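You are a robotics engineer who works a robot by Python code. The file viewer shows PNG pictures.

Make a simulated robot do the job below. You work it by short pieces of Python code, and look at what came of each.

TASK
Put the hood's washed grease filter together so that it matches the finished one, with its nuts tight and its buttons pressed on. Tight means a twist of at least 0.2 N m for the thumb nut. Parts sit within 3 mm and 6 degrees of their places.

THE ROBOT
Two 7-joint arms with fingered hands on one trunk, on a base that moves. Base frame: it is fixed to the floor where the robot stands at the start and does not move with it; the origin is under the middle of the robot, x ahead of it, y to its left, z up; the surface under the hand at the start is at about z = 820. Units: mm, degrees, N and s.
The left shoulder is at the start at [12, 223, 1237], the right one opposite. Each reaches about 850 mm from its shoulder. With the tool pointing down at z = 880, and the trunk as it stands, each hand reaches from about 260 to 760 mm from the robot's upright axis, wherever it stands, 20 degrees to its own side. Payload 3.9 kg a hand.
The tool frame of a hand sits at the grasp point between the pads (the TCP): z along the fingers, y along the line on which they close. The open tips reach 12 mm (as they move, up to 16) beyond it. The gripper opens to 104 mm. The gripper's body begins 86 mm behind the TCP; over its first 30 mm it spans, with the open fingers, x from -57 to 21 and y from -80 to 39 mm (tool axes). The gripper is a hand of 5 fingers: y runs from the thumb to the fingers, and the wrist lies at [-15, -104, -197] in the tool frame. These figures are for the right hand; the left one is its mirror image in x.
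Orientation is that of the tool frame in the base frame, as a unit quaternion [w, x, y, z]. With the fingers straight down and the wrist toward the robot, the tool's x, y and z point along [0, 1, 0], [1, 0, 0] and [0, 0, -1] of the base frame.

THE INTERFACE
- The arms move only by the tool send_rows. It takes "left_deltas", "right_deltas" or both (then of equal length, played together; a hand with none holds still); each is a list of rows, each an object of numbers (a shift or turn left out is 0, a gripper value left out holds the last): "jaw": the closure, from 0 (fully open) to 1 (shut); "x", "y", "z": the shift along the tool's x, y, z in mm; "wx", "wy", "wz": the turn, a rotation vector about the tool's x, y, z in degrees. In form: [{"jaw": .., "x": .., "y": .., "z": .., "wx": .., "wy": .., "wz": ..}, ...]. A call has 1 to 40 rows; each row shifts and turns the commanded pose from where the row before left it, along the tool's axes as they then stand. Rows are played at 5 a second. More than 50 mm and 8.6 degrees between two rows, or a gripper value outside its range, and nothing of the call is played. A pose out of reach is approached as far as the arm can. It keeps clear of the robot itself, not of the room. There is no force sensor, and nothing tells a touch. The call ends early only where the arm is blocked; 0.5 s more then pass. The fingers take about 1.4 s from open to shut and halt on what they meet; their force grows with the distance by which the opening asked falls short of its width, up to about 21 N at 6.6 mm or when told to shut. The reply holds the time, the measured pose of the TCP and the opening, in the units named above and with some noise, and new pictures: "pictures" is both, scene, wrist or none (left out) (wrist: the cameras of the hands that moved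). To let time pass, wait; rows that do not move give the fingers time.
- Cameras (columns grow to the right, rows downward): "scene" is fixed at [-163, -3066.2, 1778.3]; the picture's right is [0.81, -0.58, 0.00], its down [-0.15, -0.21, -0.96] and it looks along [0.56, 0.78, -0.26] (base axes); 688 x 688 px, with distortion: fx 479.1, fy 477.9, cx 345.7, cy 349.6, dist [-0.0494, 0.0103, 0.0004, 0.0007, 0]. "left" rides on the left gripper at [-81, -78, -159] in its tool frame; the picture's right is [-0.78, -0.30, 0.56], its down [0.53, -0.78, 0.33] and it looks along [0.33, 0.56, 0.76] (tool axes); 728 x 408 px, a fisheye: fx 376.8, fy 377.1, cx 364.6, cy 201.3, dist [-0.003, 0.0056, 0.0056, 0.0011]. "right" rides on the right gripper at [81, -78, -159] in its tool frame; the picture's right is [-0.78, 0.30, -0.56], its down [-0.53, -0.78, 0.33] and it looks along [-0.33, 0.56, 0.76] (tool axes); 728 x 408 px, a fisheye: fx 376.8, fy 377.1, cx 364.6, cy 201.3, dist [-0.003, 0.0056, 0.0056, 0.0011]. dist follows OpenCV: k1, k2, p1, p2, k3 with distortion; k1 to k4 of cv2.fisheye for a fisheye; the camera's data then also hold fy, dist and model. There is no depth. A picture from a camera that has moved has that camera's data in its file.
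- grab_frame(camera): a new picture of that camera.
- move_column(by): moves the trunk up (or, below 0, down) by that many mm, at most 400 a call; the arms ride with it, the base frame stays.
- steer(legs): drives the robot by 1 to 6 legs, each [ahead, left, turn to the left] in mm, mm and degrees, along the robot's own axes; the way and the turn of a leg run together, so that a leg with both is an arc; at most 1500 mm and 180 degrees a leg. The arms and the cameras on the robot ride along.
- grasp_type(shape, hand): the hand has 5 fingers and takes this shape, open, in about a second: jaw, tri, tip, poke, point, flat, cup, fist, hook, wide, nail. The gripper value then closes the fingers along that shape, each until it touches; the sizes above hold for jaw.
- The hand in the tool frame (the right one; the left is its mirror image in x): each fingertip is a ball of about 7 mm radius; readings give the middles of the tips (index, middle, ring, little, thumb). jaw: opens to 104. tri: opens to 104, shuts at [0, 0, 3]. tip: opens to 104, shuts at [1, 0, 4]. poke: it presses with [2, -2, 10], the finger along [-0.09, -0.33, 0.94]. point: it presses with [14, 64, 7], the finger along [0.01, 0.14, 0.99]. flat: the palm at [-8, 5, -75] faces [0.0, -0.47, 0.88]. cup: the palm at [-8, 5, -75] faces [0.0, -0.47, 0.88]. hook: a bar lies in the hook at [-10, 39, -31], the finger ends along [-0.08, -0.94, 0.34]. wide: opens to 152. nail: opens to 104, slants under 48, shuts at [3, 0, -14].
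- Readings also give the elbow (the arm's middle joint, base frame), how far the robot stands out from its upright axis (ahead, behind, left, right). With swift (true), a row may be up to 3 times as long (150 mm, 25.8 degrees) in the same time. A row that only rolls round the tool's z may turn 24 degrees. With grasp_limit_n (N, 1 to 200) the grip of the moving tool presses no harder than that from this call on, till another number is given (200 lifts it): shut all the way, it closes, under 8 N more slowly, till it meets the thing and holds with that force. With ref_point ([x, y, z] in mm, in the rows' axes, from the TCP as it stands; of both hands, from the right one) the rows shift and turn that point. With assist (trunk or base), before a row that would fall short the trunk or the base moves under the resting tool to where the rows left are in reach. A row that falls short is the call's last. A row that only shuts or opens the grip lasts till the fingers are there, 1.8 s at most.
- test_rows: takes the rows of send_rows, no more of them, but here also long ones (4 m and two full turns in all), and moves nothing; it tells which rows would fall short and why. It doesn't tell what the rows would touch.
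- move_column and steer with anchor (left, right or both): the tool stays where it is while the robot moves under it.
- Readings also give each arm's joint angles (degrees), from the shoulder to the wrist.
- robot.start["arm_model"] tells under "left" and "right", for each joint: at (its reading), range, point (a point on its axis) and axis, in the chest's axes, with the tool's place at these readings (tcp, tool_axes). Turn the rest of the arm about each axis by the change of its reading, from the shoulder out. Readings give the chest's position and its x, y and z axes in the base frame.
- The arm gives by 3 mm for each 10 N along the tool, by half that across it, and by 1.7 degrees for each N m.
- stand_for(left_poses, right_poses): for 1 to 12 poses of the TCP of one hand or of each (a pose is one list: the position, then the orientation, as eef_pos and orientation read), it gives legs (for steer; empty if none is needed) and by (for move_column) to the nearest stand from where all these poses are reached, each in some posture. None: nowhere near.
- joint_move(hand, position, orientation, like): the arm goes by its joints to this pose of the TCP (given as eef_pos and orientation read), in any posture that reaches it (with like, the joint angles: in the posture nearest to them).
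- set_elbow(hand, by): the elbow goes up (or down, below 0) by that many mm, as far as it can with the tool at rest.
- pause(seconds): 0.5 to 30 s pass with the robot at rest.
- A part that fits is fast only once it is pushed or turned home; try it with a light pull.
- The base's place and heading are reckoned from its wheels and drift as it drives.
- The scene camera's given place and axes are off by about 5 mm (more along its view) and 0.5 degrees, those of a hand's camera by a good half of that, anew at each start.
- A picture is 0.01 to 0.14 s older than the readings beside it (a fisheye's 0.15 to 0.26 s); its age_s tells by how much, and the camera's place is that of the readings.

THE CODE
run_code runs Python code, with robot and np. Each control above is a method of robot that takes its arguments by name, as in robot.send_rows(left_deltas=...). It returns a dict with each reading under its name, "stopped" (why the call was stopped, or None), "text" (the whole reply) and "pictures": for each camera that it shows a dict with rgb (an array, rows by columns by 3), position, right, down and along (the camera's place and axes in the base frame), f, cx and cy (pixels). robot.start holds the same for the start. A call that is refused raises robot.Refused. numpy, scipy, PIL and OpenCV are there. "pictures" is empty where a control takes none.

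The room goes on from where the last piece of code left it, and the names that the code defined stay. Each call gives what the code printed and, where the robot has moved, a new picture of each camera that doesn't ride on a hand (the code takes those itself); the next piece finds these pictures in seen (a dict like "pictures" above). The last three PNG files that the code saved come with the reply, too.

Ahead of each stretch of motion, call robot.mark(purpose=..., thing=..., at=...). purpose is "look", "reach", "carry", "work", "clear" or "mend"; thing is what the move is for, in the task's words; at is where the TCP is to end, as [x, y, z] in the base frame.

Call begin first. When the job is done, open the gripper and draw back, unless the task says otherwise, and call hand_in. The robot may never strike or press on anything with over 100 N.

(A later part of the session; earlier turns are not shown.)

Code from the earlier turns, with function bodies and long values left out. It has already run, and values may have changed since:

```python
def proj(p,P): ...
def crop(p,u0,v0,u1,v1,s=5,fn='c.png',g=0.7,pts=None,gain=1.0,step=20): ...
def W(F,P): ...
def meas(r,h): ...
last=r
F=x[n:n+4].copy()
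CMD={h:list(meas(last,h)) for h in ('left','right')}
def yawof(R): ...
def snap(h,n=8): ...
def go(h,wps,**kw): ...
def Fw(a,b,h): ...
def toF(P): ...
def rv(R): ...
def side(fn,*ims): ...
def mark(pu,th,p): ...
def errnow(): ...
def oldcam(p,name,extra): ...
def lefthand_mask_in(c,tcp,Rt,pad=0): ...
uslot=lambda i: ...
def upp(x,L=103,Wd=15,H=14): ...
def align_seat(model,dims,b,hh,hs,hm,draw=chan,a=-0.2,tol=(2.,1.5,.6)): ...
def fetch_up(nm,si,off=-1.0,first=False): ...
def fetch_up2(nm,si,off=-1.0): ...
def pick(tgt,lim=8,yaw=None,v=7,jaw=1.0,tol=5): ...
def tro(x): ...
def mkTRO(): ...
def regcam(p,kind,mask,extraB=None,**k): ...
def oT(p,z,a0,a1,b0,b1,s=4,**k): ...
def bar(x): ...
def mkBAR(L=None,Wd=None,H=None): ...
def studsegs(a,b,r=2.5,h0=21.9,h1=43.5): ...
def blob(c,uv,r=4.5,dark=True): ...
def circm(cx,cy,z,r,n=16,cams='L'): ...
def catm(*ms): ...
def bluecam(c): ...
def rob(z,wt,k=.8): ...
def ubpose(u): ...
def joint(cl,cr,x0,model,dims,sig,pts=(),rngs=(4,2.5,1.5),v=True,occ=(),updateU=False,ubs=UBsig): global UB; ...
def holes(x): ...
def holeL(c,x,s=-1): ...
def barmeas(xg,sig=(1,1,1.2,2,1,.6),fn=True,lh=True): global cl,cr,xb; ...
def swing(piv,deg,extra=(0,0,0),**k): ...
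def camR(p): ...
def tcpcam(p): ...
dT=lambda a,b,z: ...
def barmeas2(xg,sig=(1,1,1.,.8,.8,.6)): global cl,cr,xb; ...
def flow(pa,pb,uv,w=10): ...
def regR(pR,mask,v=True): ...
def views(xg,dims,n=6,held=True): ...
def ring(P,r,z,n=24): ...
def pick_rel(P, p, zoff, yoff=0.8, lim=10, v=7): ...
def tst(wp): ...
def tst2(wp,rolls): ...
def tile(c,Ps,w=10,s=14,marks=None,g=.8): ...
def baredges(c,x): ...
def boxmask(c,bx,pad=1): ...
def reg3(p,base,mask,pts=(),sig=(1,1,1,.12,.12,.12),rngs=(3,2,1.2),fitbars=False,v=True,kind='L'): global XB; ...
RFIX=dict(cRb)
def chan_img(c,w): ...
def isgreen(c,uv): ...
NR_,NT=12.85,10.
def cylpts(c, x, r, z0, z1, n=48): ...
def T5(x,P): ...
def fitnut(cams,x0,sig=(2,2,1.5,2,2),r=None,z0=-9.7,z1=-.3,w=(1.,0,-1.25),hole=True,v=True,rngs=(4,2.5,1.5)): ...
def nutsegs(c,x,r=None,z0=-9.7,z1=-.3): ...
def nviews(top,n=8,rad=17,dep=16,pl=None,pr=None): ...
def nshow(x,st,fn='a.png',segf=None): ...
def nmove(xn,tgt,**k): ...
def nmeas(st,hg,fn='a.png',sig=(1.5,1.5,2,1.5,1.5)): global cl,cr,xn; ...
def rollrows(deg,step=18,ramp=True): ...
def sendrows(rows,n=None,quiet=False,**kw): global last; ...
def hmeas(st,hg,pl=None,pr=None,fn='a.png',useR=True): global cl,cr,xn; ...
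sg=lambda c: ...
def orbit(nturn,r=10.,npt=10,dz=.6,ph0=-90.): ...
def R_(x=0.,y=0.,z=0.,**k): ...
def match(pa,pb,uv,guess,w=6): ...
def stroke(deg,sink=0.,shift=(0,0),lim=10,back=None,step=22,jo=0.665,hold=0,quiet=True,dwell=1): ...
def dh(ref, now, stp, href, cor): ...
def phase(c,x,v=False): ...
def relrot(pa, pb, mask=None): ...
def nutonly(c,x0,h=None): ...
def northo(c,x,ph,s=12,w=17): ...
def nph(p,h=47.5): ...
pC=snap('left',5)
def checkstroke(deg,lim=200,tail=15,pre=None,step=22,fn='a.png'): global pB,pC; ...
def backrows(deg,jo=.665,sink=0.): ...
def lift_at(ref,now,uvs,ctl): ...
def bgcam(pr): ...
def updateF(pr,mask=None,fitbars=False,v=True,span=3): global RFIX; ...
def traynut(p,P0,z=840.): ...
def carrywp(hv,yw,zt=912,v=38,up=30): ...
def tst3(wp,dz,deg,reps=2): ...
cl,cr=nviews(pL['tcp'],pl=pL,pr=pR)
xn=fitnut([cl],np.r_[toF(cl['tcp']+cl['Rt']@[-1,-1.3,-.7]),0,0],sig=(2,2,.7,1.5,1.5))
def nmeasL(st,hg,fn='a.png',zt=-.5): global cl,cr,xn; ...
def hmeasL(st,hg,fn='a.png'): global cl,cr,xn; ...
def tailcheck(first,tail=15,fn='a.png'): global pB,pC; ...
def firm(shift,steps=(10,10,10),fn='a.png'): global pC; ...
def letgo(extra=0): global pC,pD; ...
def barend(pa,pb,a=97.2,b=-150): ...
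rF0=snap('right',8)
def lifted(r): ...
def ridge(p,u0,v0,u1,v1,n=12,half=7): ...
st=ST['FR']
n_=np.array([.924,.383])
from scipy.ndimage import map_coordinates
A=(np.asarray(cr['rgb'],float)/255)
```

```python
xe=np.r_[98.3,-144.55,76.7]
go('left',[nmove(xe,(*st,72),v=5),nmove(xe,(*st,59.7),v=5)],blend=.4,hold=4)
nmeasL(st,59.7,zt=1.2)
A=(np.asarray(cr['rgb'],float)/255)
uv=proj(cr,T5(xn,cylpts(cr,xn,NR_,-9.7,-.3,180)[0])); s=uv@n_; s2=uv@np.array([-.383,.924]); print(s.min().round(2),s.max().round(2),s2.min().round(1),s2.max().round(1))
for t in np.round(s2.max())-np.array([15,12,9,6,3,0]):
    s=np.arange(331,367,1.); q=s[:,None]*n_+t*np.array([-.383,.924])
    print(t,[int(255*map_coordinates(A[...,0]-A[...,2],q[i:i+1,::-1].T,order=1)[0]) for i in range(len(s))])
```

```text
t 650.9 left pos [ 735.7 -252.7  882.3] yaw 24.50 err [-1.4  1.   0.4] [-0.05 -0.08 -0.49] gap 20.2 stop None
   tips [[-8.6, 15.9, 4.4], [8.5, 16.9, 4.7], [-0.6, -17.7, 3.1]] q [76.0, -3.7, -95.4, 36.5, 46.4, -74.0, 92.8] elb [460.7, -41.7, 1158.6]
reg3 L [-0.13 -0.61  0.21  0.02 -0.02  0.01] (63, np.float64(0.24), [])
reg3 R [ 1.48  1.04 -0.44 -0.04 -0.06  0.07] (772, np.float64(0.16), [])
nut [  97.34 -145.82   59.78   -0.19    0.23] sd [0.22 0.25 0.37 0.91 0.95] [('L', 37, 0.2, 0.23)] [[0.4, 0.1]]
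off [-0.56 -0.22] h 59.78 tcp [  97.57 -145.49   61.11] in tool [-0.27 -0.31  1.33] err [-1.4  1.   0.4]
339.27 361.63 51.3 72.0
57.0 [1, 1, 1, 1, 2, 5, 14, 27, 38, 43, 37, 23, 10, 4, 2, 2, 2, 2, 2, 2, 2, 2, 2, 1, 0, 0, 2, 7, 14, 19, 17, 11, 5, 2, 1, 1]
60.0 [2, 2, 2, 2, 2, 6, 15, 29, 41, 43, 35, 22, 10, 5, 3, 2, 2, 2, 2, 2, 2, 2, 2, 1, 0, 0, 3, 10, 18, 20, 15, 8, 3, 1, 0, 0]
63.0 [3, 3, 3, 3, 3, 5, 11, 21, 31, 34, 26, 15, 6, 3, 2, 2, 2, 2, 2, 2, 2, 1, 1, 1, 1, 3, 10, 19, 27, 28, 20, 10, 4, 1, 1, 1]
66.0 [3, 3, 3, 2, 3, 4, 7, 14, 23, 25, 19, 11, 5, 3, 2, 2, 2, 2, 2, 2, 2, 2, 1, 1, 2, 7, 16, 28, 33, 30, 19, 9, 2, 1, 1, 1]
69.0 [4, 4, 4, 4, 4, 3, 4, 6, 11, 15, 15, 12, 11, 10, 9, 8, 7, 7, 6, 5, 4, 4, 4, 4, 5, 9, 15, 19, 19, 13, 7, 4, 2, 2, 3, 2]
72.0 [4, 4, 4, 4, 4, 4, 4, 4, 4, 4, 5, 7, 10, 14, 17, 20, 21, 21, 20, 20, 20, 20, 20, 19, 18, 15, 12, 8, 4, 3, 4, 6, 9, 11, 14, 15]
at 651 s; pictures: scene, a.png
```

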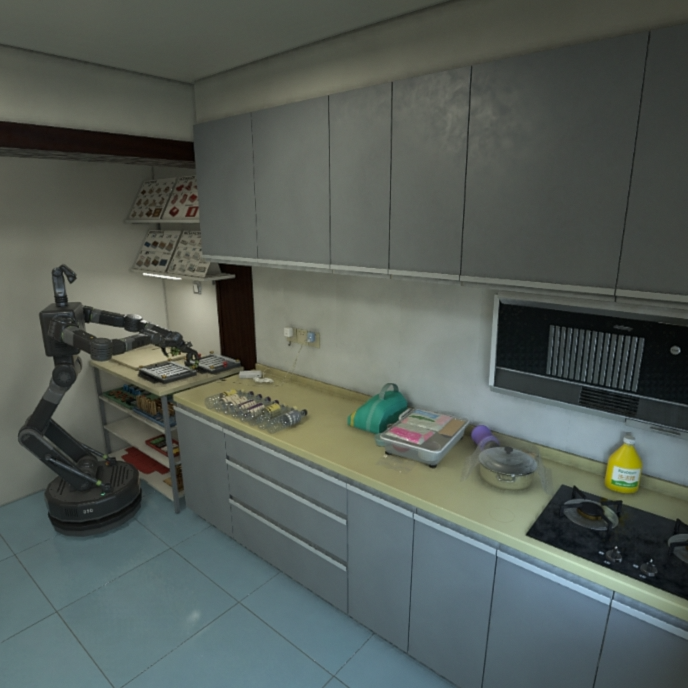

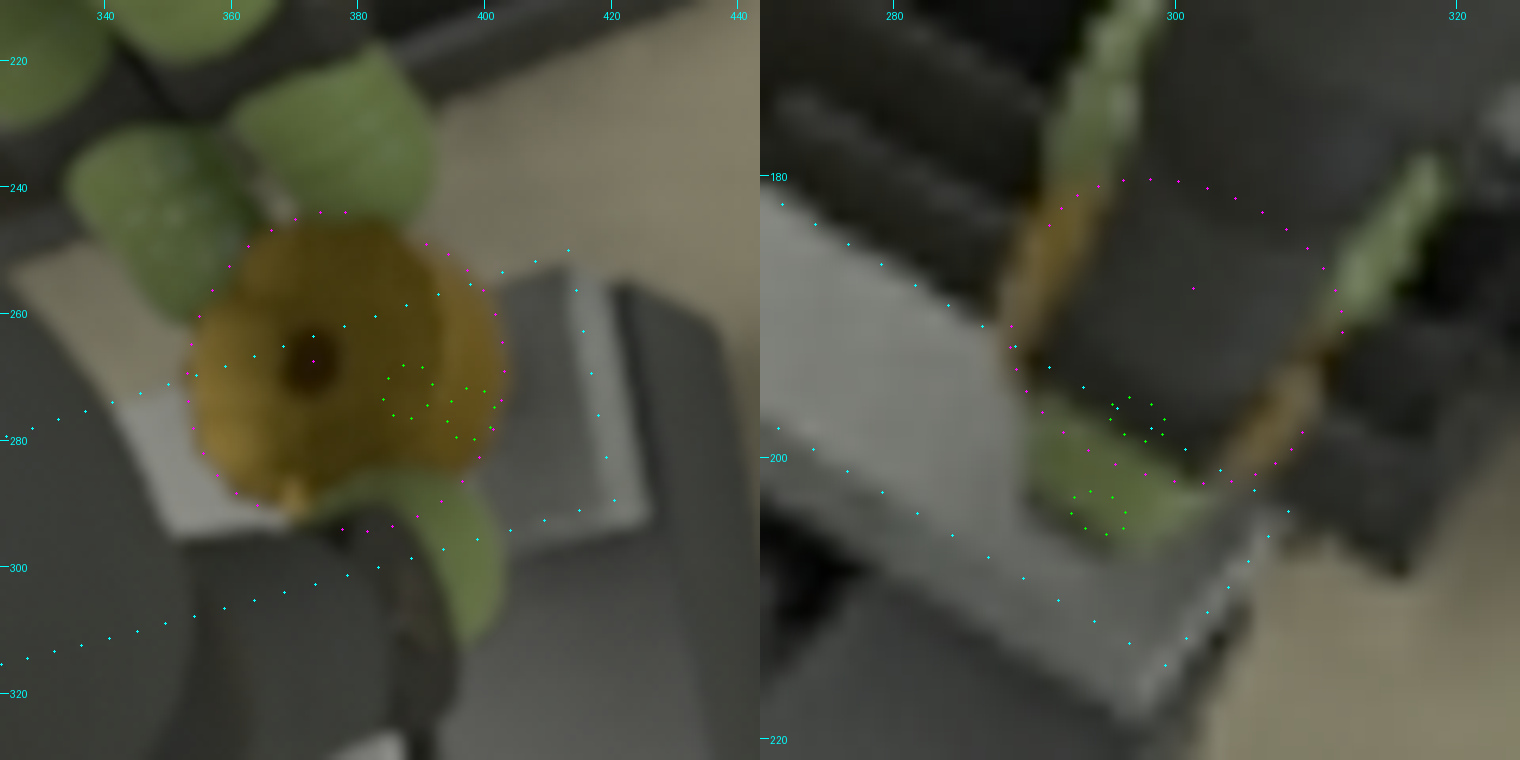

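```python
p0=CMD['left'][0].copy(); d=Fw(.4,-.5,0)-Fw(0,0,0)
go('left',[dict(p=p0+d+[0,0,-1],v=3),dict(p=p0+d+[0,0,-5.5],v=3)],blend=.3,hold=4)
nmeasL(st,55,zt=1.2)
```

```text
t 652.4 left pos [ 736.4 -254.2  875.3] yaw 24.50 err [-1.2 -0.1 -1.1] [ 0.01  0.01 -0.49] gap 20.3 stop None
   tips [[-8.6, 15.9, 4.4], [9.1, 16.1, 4.0], [-0.6, -17.7, 3.1]] q [75.4, -4.5, -95.4, 34.7, 46.2, -73.1, 92.4] elb [457.1, -45.2, 1154.0]
reg3 L [ 0.82  0.21  0.35 -0.    0.02 -0.  ] (24, np.float64(0.27), [])
reg3 R [ 1.56  1.07 -0.47 -0.05 -0.05  0.07] (769, np.float64(0.16), [])
nut [  96.57 -148.27   50.57   -0.13    0.26] sd [0.22 0.24 0.37 0.91 0.95] [('L', 36, 0.2, 0.23)] [[0.2, 0.1]]
off [-1.33 -2.67] h 50.57 tcp [  97.   -147.98   51.89] in tool [-0.19 -0.48  1.32] err [-1.2 -0.1 -1.1]
at 652 s; pictures: scene, a.png
```

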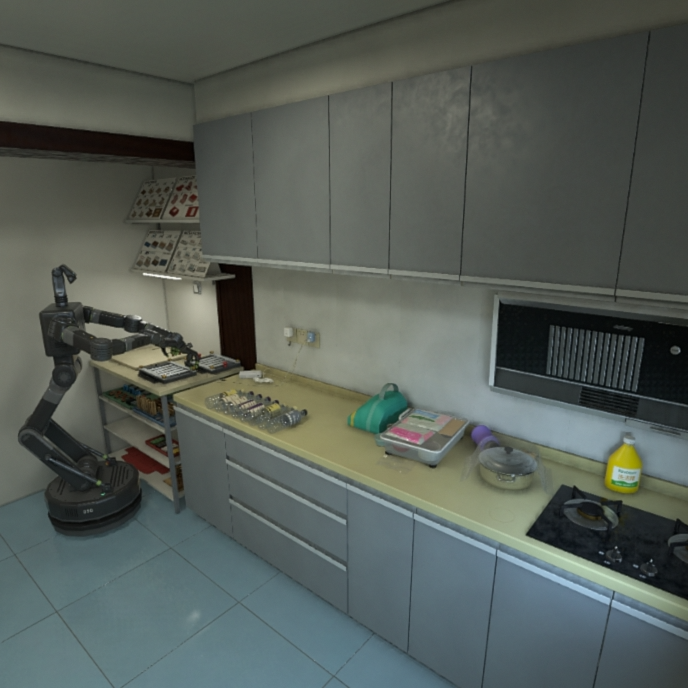

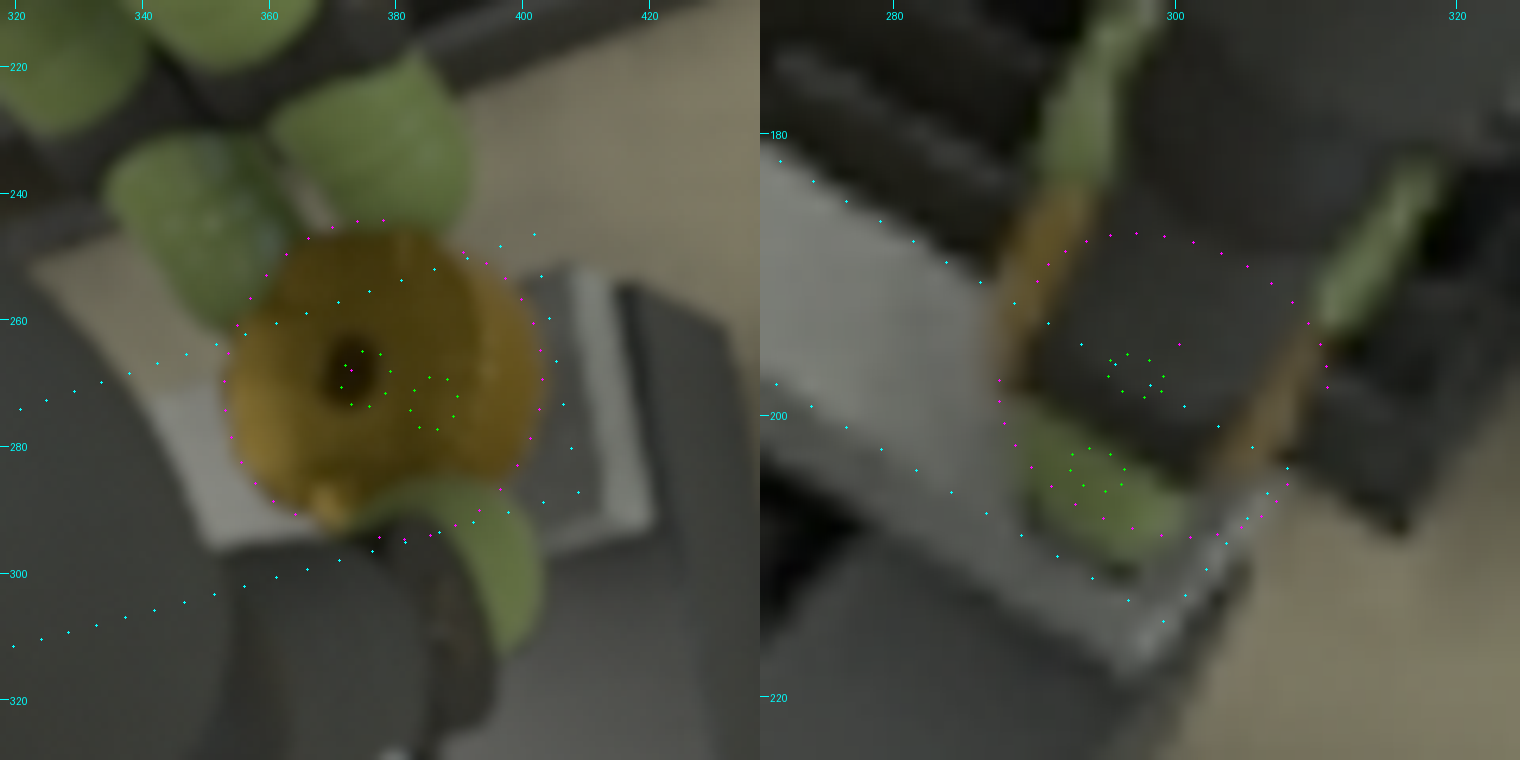

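```python
p0=CMD['left'][0].copy()
go('left',[dict(p=p0+[0,0,-3.2],v=3)],blend=0,hold=2)
NT_=np.array([-.2,-.6,0.])
mark('work','thumb nut',Fw(*st,48))
sendrows([R_(z=.9)]+rollrows(100,18)+[R_(),R_(z=-.6,jaw=.665),R_()]+rollrows(-100,23.5)+[R_()]*3)
TOT=100
it=hmeasL(st,51)
```

```text
t 653.3 left pos [ 736.5 -253.1  873. ] yaw 24.50 err [-1.1  1.  -0.2] [-0.12 -0.18 -0.49] gap 20.7 stop None
   tips [[-9.5, 16.3, 2.6], [9.1, 16.1, 4.0], [0.5, -19.1, 2.6]] q [75.1, -4.8, -95.4, 34.1, 46.0, -72.7, 92.3] elb [455.6, -49.1, 1153.0]
t 658.7 left pos [ 736.4 -254.1  872.9] yaw 24.65 err [-1.2  0.   0. ] [ 0.13  0.21 -0.33] gap 36.0 stop None
   tips [[-9.3, 24.8, 3.6], [8.9, 23.9, 3.3], [0.5, -24.7, 2.8]] q [72.8, -5.4, -87.0, 32.7, 38.6, -74.4, 89.5] elb [452.0, -50.4, 1144.0]
reg3 L [-0.75 -1.23  0.55  0.06 -0.03  0.01] (58, np.float64(0.2), [])
reg3 R [ 1.1   0.75 -0.21 -0.03 -0.08  0.04] (777, np.float64(0.16), [])
nut [  97.81 -145.76   50.71    0.02   -0.03] sd [0.21 0.32 0.56 0.3  0.3 ] [('L', 48, -0.01, 0.16)] []
off [-0.09 -0.16] h 50.71 hR 50.81 tcp [  99.42 -145.8    52.31] in tool [ 0.38 -1.56  1.6 ] err [-1.2  0.   0. ] phase (15.4, 0.19)
at 659 s; pictures: scene, a.png
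```

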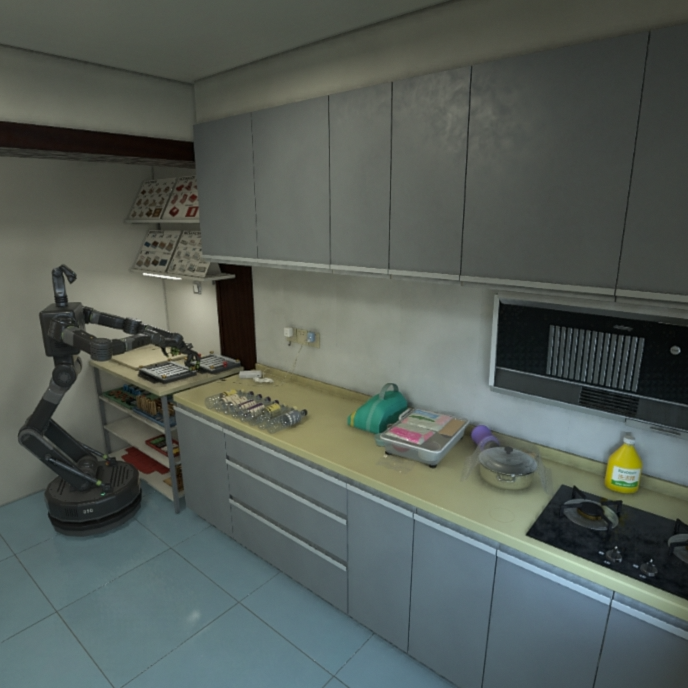

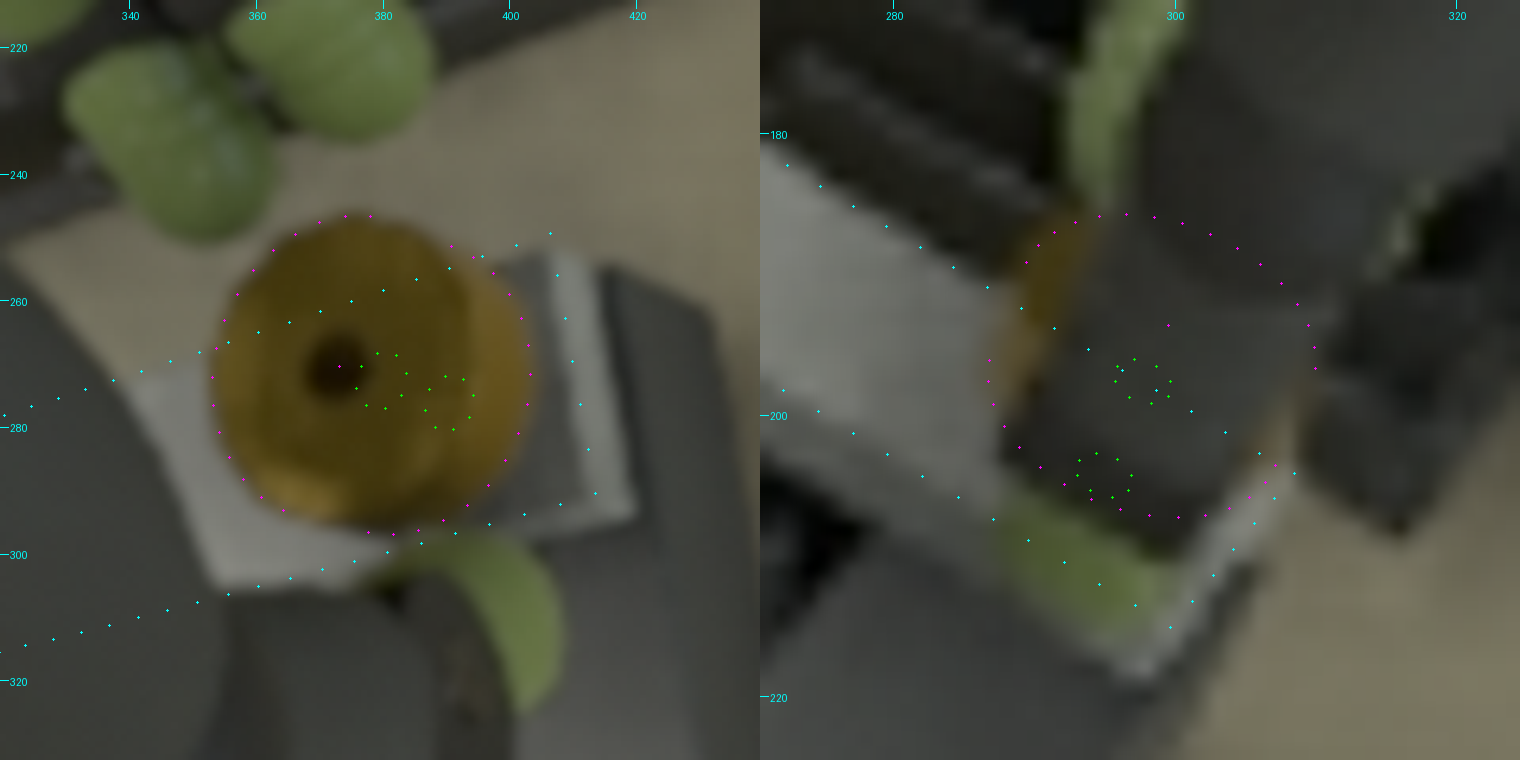

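```python
for dg in (100,104,108):
    print(dg,robot.test_rows(left_deltas=[R_(.5,-.8,1.)]+(rollrows(dg,22)+rollrows(-dg,23.5))*2)['text'].split('\n')[0][:120])
sendrows([R_(.5,-.8,1.)],quiet=True)
for i in range(6): stroke(100,sink=.24,hold=3 if i==5 else 0); TOT+=100
it=hmeasL(st,49.4); print(TOT,last['left_joint angles'])
```

```text
100 every row is in reach
104 every row is in reach
108 every row is in reach
reg3 L [-0.81 -2.   -0.3   0.06 -0.04 -0.01] (51, np.float64(0.32), [])
reg3 R [ 1.08  0.7  -0.17 -0.03 -0.08  0.04] (765, np.float64(0.16), [])
nut [  97.58 -145.63   49.01    0.03   -0.03] sd [0.22 0.32 0.56 0.3  0.3 ] [('L', 48, -0.05, 0.2)] []
off [-0.32 -0.03] h 49.01 hR 49.74 tcp [  97.75 -145.92   49.96] in tool [ 0.31 -0.1   0.95] err [-0.5 -0.8  0.1] phase (21.6, 0.15)
700 [72.3, -5.4, -86.4, 32.9, 37.6, -74.5, 89.6]
at 692 s; pictures: scene, a.png
```

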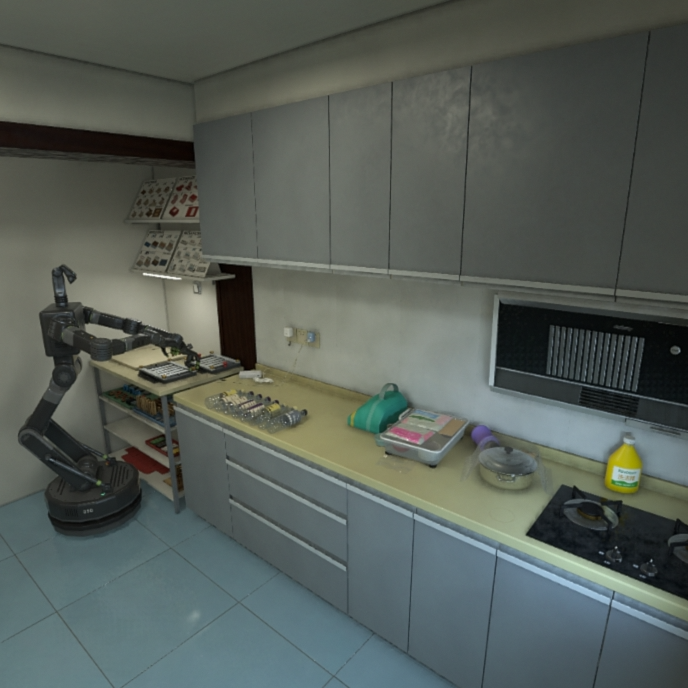

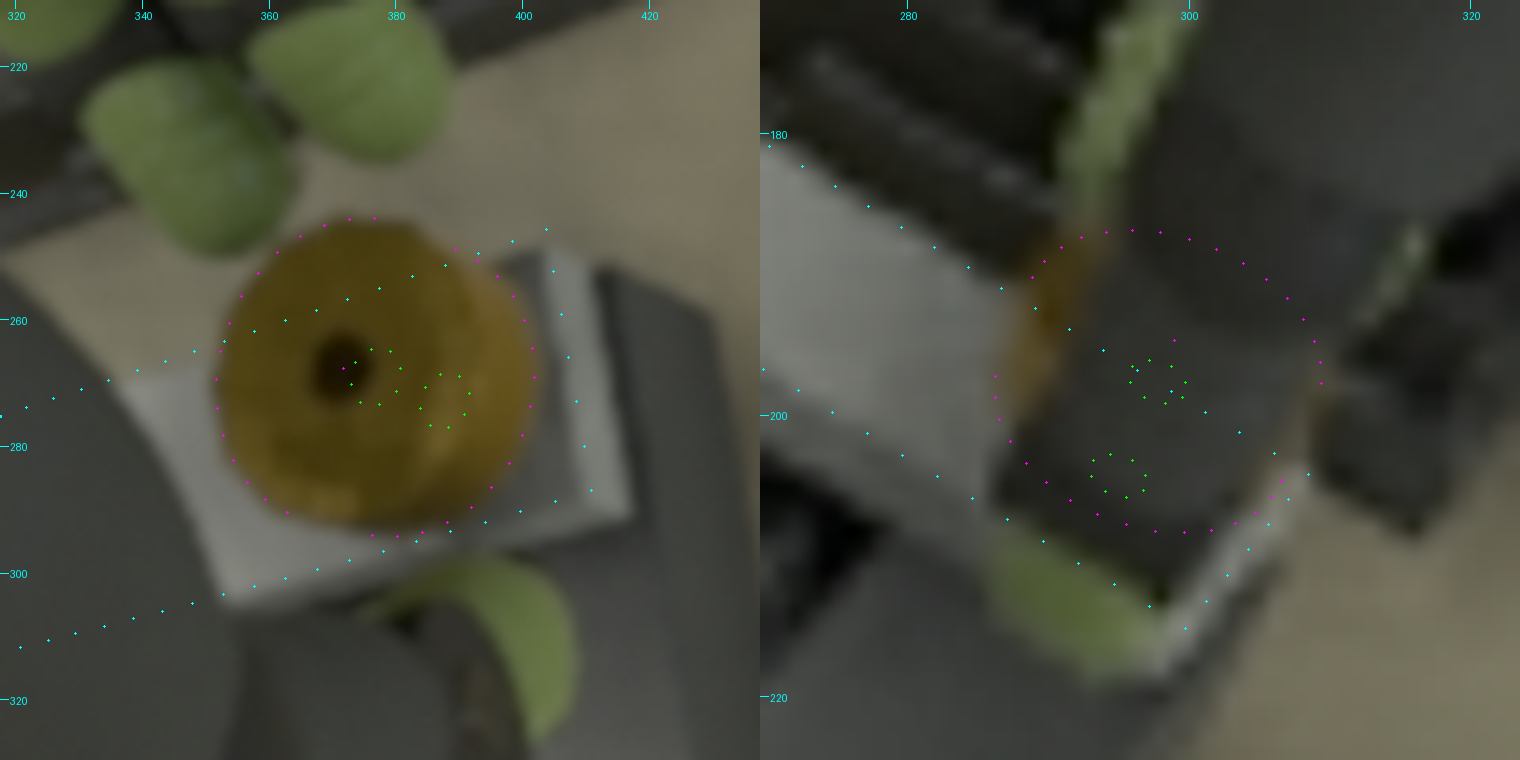

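```python
for i in range(7): stroke(105,sink=.2,hold=3 if i==6 else 0); TOT+=105
it=hmeasL(st,47.7); print(TOT,last['left_joint angles'])
```

```text
reg3 L [ 1.23 -0.27  0.07  0.01  0.05 -0.02] (19, np.float64(0.09), [])
reg3 R [ 1.11  0.59 -0.39 -0.02 -0.06  0.02] (772, np.float64(0.15), [])
nut [  96.87 -146.17   42.32    0.      0.02] sd [0.26 0.38 0.6  0.3  0.3 ] [('L', 47, -0.31, 0.39)] []
off [-1.03 -0.57] h 42.32 hR 46.17 tcp [  95.6  -148.27   47.23] in tool [1.79 1.69 4.91] err [-0.8  0.1 -0. ] phase (15.0, 0.14)
1435 [71.1, -4.9, -82.9, 34.0, 33.9, -75.3, 89.4]
at 734 s; pictures: scene, a.png
```

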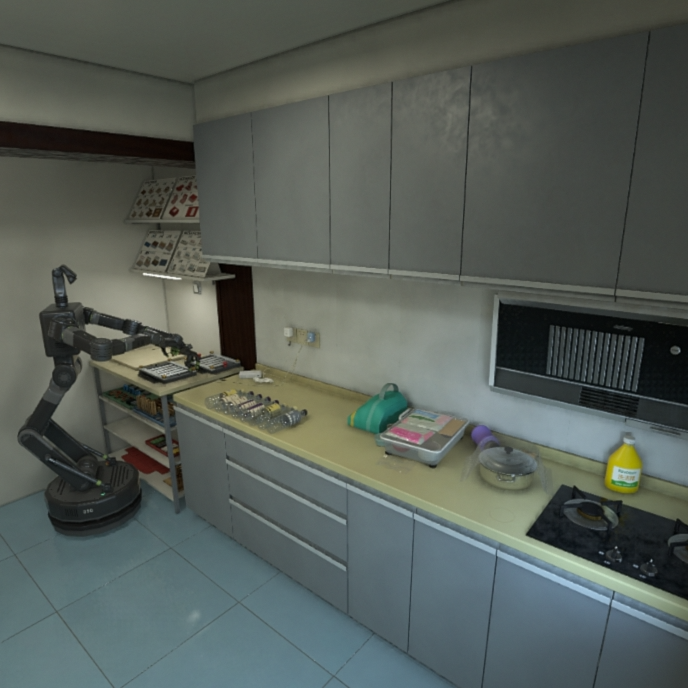

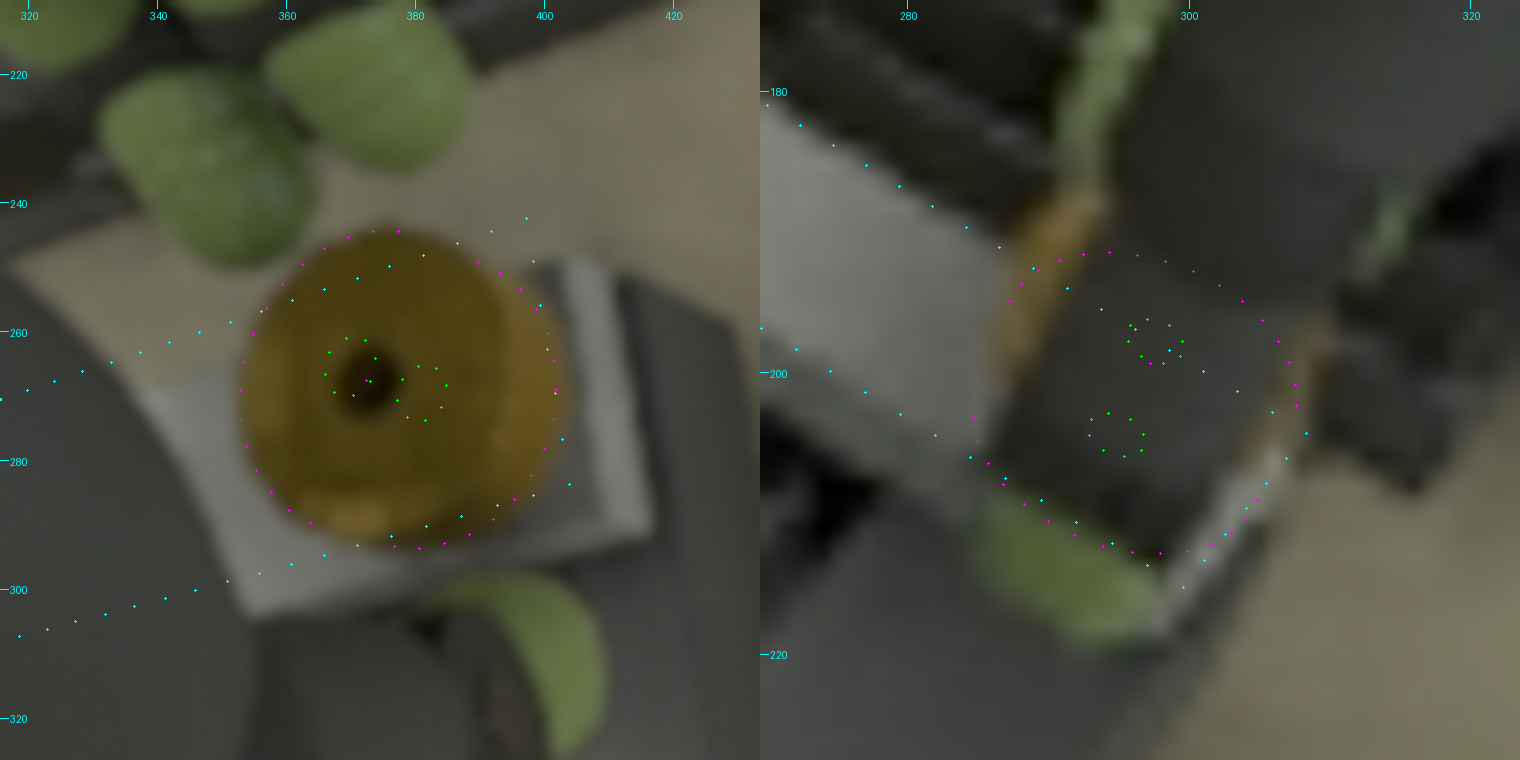

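```python
d=checkstroke(105,lim=10); TOT+=105
if d>10:
    d=checkstroke(105,lim=10,pre=backrows(105)); TOT+=105
print(TOT)
```

```text
t 737.8 yaw -80.2 cmd -80.0 phase (22.4, 0.23) (10.4, 0.25) nut turned 12.0 of 15 in tool [ 0.4 -0.2  0.5] [-0.1 -0.6  0.5] tips x [-9.5  9.7  0. ] [-9.5  9.7 -0.9] gap 17.7 err [-0.2  1.4 -0.6]
t 745.0 yaw -80.1 cmd -80.0 phase (27.5, 0.22) (13.7, 0.27) nut turned 13.8 of 15 in tool [-0.4 -0.4  0.5] [-0.9 -0.6  0.5] tips x [-8.3  9.  -2.5] [-8.3  8.9 -1.2] gap 19.6 err [-0.2  1.9 -0.2]
1645
at 745 s; pictures: scene, a.png
```

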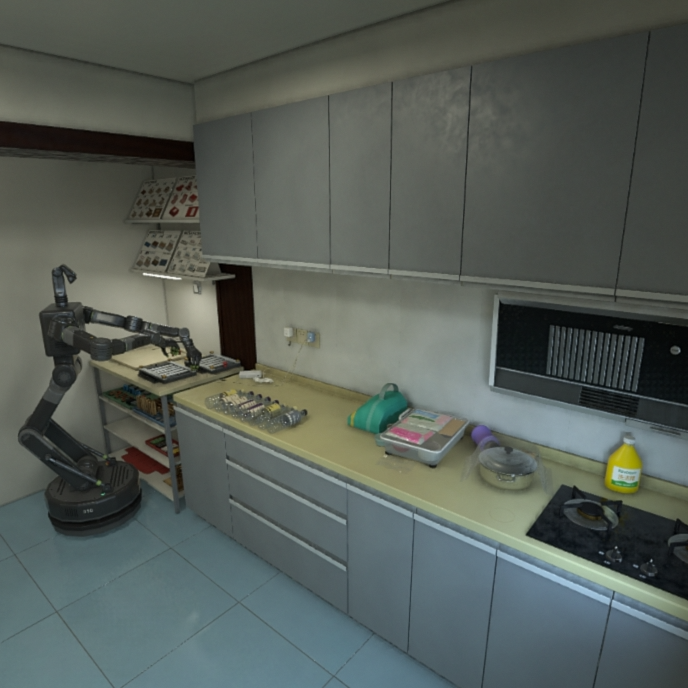

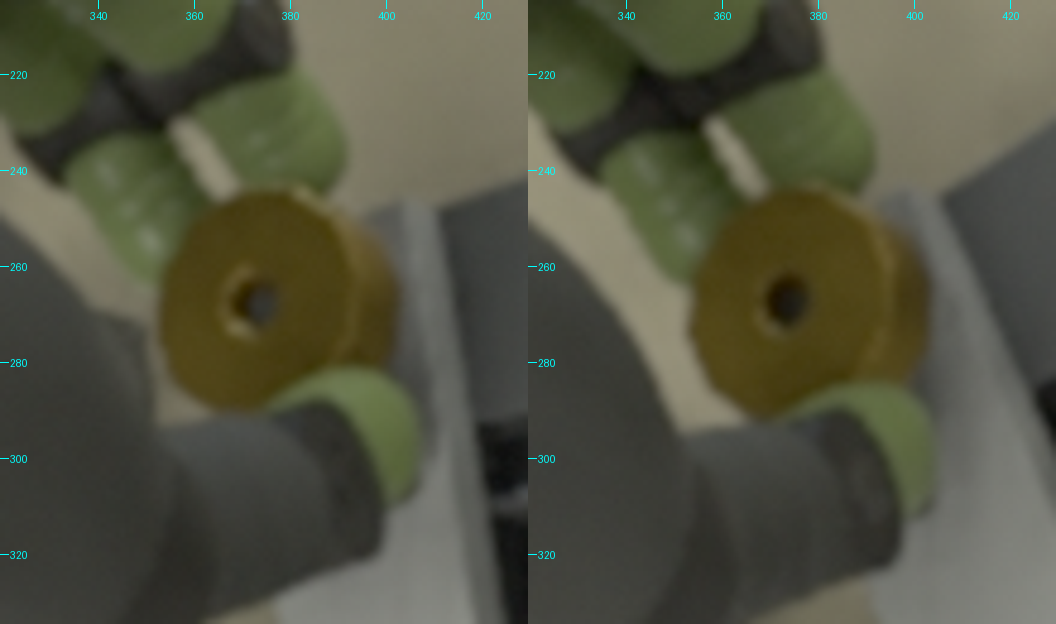

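```python
d=checkstroke(105,lim=10,pre=backrows(105)); TOT+=105
if d>10:
    d=checkstroke(105,lim=10,pre=backrows(105)); TOT+=105
print(TOT)
r1=snap('right',6); crop(r1,0,60,380,400,2.6,'b.png')
```

```text
t 752.1 yaw -80.0 cmd -80.0 phase (15.0, 0.17) (8.7, 0.28) nut turned 6.3 of 15 in tool [-1.  -0.7  0.5] [-1.  -1.3  0.5] tips x [-7.9  9.5 -2.5] [-7.9  9.5  3.8] gap 19.8 err [-0.1  1.5  0.1]
1750
at 752 s; pictures: scene, a.png, b.png
```

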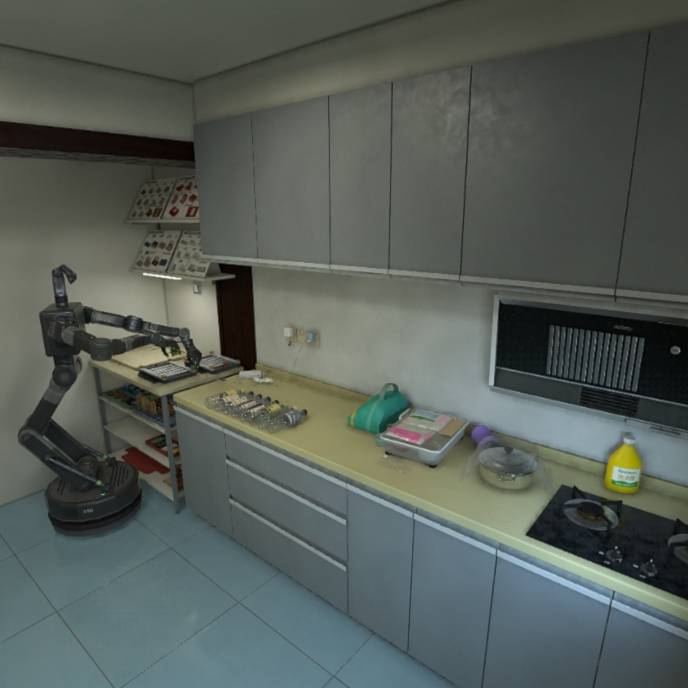

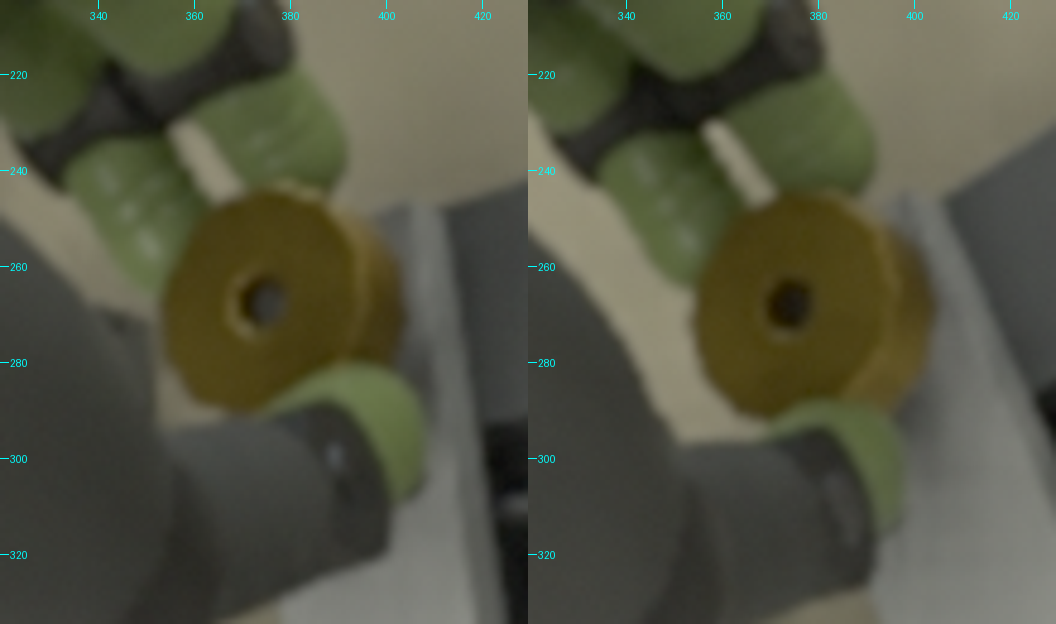

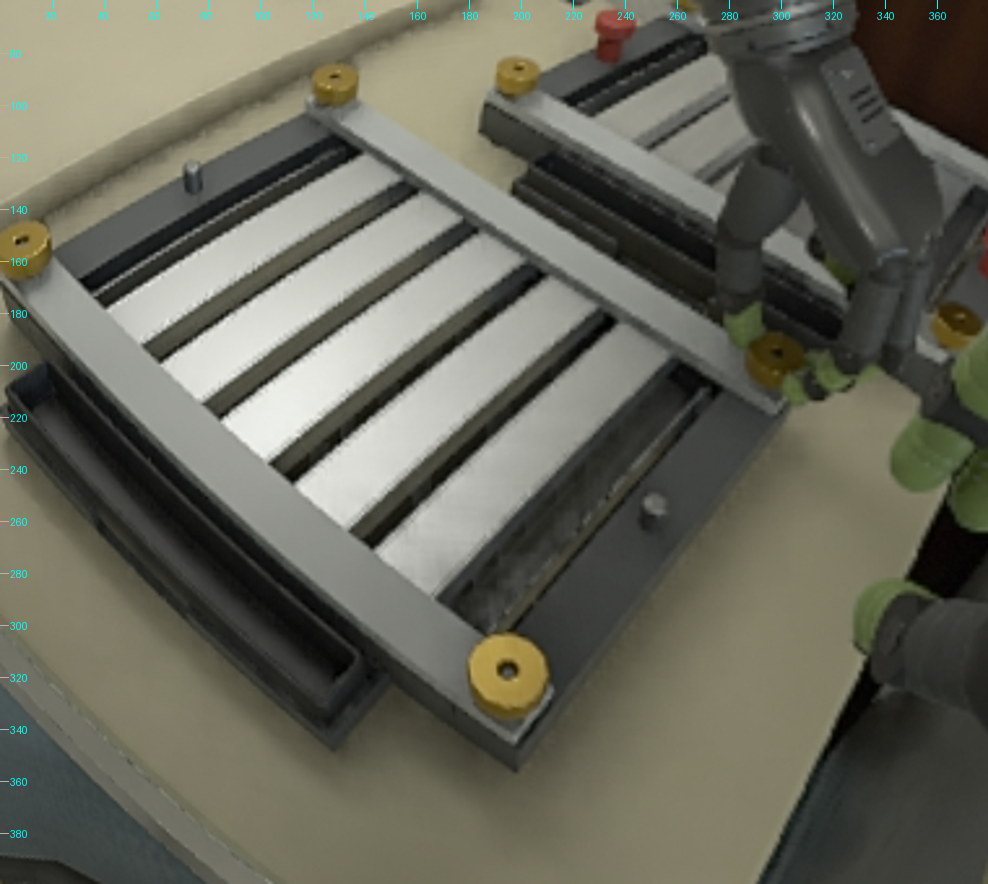

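```python
sendrows(backrows(75)+[R_()]*3,quiet=True)
p=snap('left',5); a=nph(p); print(a[:2])
sh=a[1][:2]-np.array([-.4,-.8]); print(sh)
ps=firm(tuple(np.clip(sh,-2,2)),steps=(18,12,12))
```

```text
((8.4, 0.2), array([-0.3, -0.7,  0.5]))
[0.1 0.1]
turn 0.0 phase (8.7, 0.14) in tool [ 0.1 -0.5  0.5] tips [[-8.3, 16.0], [9.5, 15.3], [-0.6, -17.9]] gap 20.5 err [-2.3 -0.5  0.5] yaw err -0.26
turn 18.0 phase (6.8, 0.12) in tool [ 0.1 -0.8  0.5] tips [[-8.9, 15.3], [9.6, 15.6], [-5.0, -16.8]] gap 18.8 err [-2.3  0.   0.4] yaw err -0.24
turn 30.0 phase (8.0, 0.19) in tool [-1.4 -0.6  0.5] tips [[-8.9, 16.5], [8.9, 14.0], [-1.6, -18.3]] gap 17.2 err [-0.5  2.1  0.7] yaw err 0.29
turn 42.0 phase (23.2, 0.21) in tool [-1.8 -0.8  0.5] tips [[-8.8, 15.2], [7.6, 14.0], [0.3, -17.6]] gap 17.1 err [-0.1  1.9  0.6] yaw err -0.07
at 760 s; pictures: scene, a.png
```

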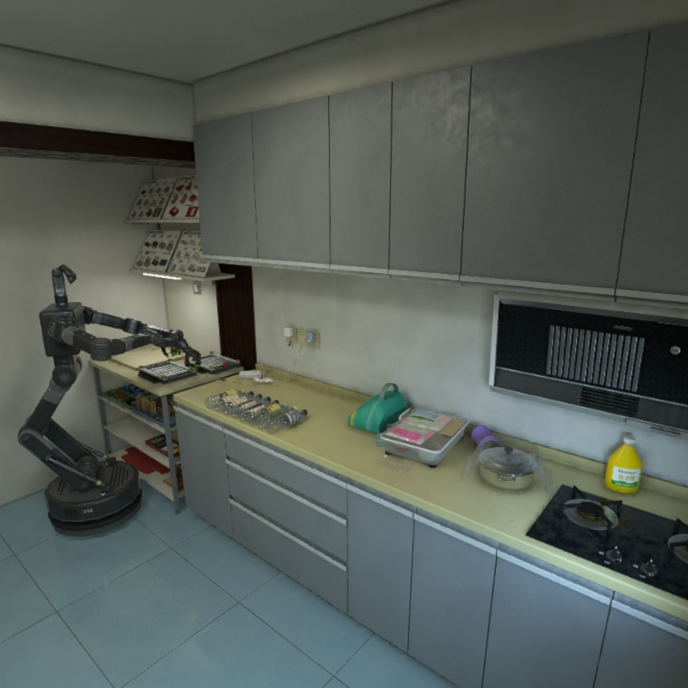

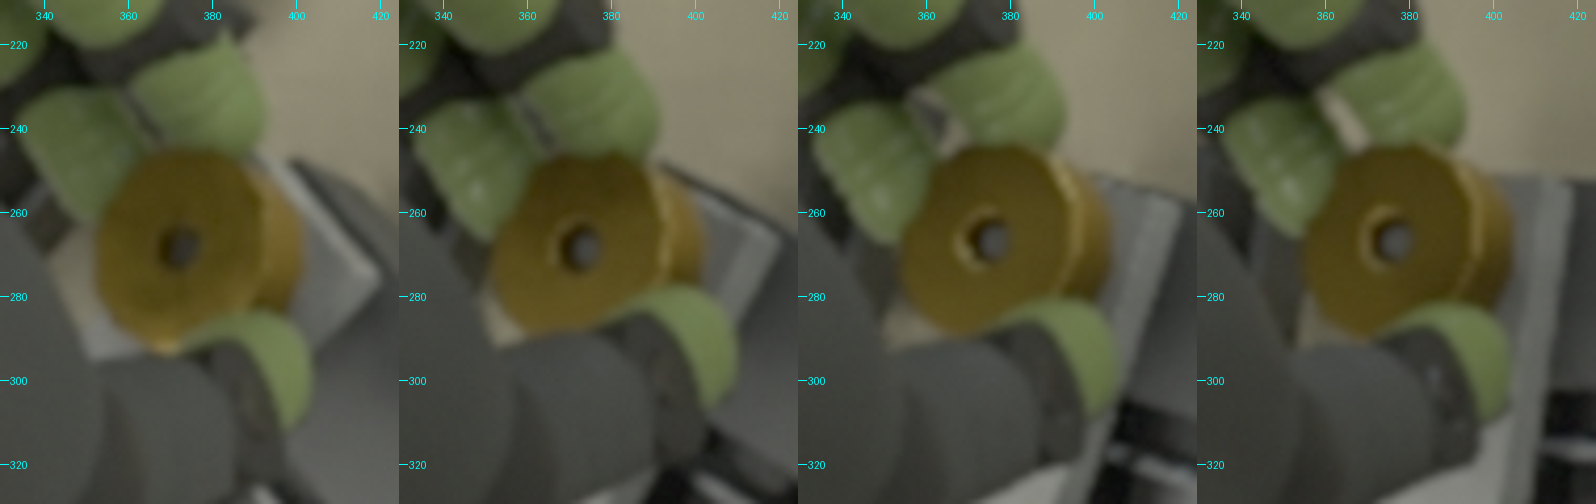

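```python
def more(steps,fn='a.png'):
    global pC
    ps=[pC]; y0=yawof(CMD['left'][1])
    for s_ in steps:
        sendrows([dict(wz=s_/2)]*2+[R_()]*2,quiet=True)
        p=snap('left',4); a=nph(p); ps.append(p); Rm=meas(last,'left')[1]
        print('yaw',round(yawof(CMD['left'][1]),1),'phase',a[0],'in tool',a[1],'tips',np.array(last['left_fingertips'])[[0,1,4],:2].tolist(),'gap',last['left_finger_gap'],'err',errnow().round(1),'yaw err',round(rv(Rm@CMD['left'][1].T)[2],2))
    pC=ps[-1]
    if fn: side(fn,*[crop(p,330,210,425,330,4.2,None,.6) for p in ps])
    return ps
ps=more((11,11,11))
```

```text
yaw -58.0 phase (12.9, 0.16) in tool [-4.2 -2.4  0.5] tips [[-8.8, 15.2], [7.8, 10.9], [11.3, -10.6]] gap 14.1 err [ 2.8  1.1 -0. ] yaw err 0.06
yaw -69.0 phase (8.1, 0.22) in tool [-2.5 -2.9  0.5] tips [[-7.8, 17.0], [8.7, 8.3], [4.7, -13.3]] gap 14.7 err [5.2 4.  0.6] yaw err -0.26
yaw -80.0 phase (28.5, 0.79) in tool [-4.3 -0.9  0.4] tips [[-6.6, 18.2], [9.5, 5.5], [1.0, -14.0]] gap 14.8 err [4.9 2.2 0.8] yaw err -0.23
at 764 s; pictures: scene, a.png
```

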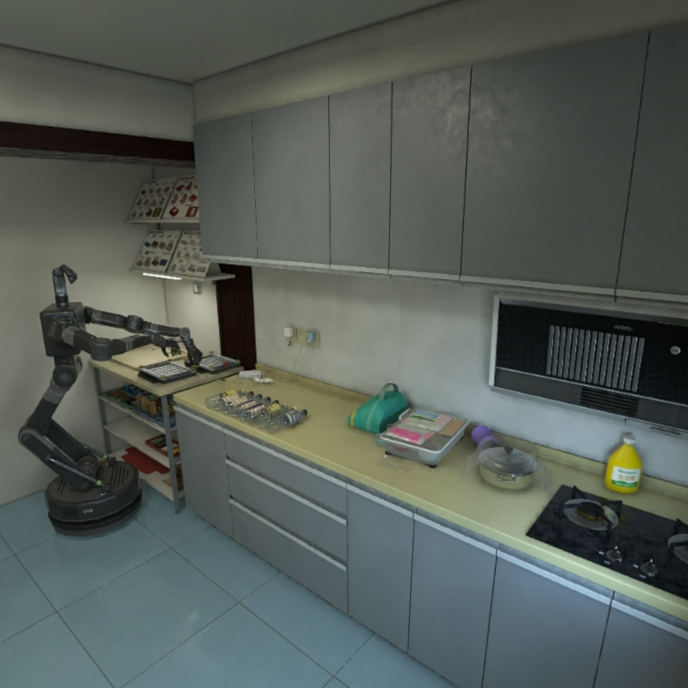

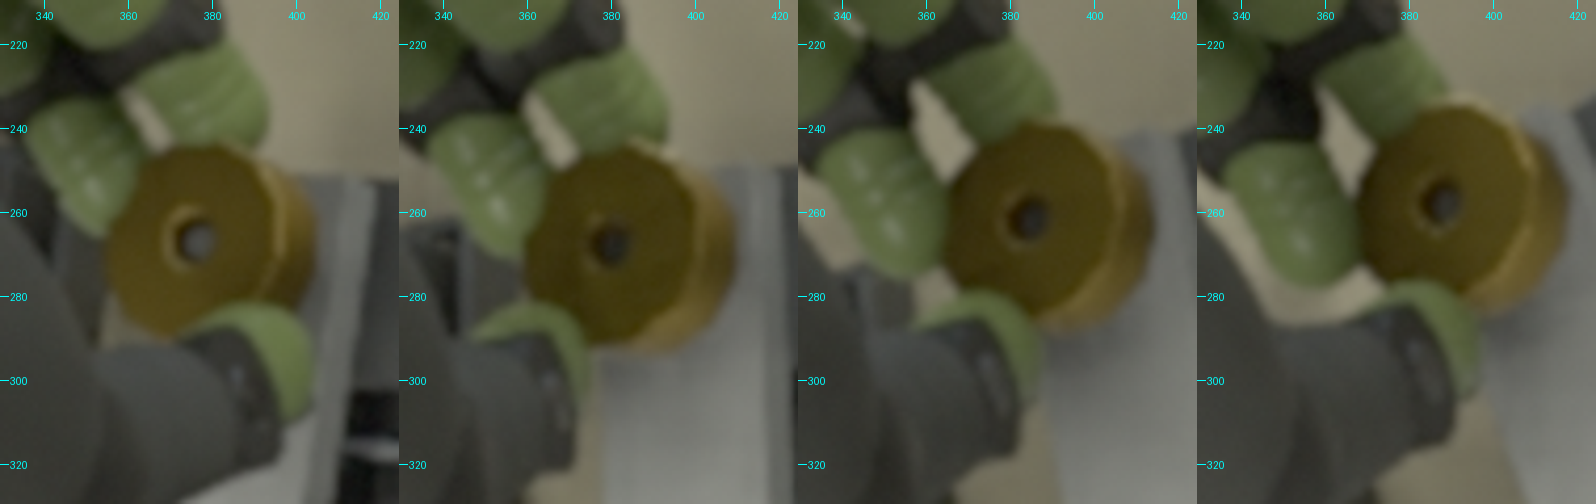

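```python
letgo()
sendrows(rollrows(-60,23.5)+[R_()]*3,quiet=True)
p=snap('left',5); a=nph(p); print(a[:2],errnow().round(1))
r2=snap('right',6)
for nm,P_ in (('NL',Fw(-97.9,145.6,42)),('NR',Fw(-97.9,-145.6,42)),('FL',Fw(97.9,145.6,42)),('pin',Fw(0,-145.6,30)),('fin',Fw(194,145,42))):
    uv=np.round(proj(RFIX,P_)).astype(int); uv[0]=max(uv[0],17); print(nm,flow(r1,r2,uv,10))
side('a.png',crop(p,300,190,450,340,5,None,.6),crop(r2,230,140,380,290,5,None))
```

```text
open: phase (13.5, 0.32) in tool [-3.2 -0.3  0.5] err [-0.2  0.8 -0.9] yaw err -0.23 dq [-0.3 -0.2 -0.1  0.  -0.1 -0.3  0.6]
spring-back (array([ 0.18,  0.62, -0.  ]), array([-4.88, -2.9 , -0.38]), 224, np.float64(2.47))
((12.8, 0.2), array([-2.9, -3.3,  0.5])) [-0.3  1.1  0.2]
NL [-0.6  -0.4   0.96]
NR [-3.6  1.4  0.5]
FL [0.   0.   0.95]
pin [-1.4   1.4   0.97]
fin [-0.8  0.   1. ]
at 768 s; pictures: scene, a.png
```

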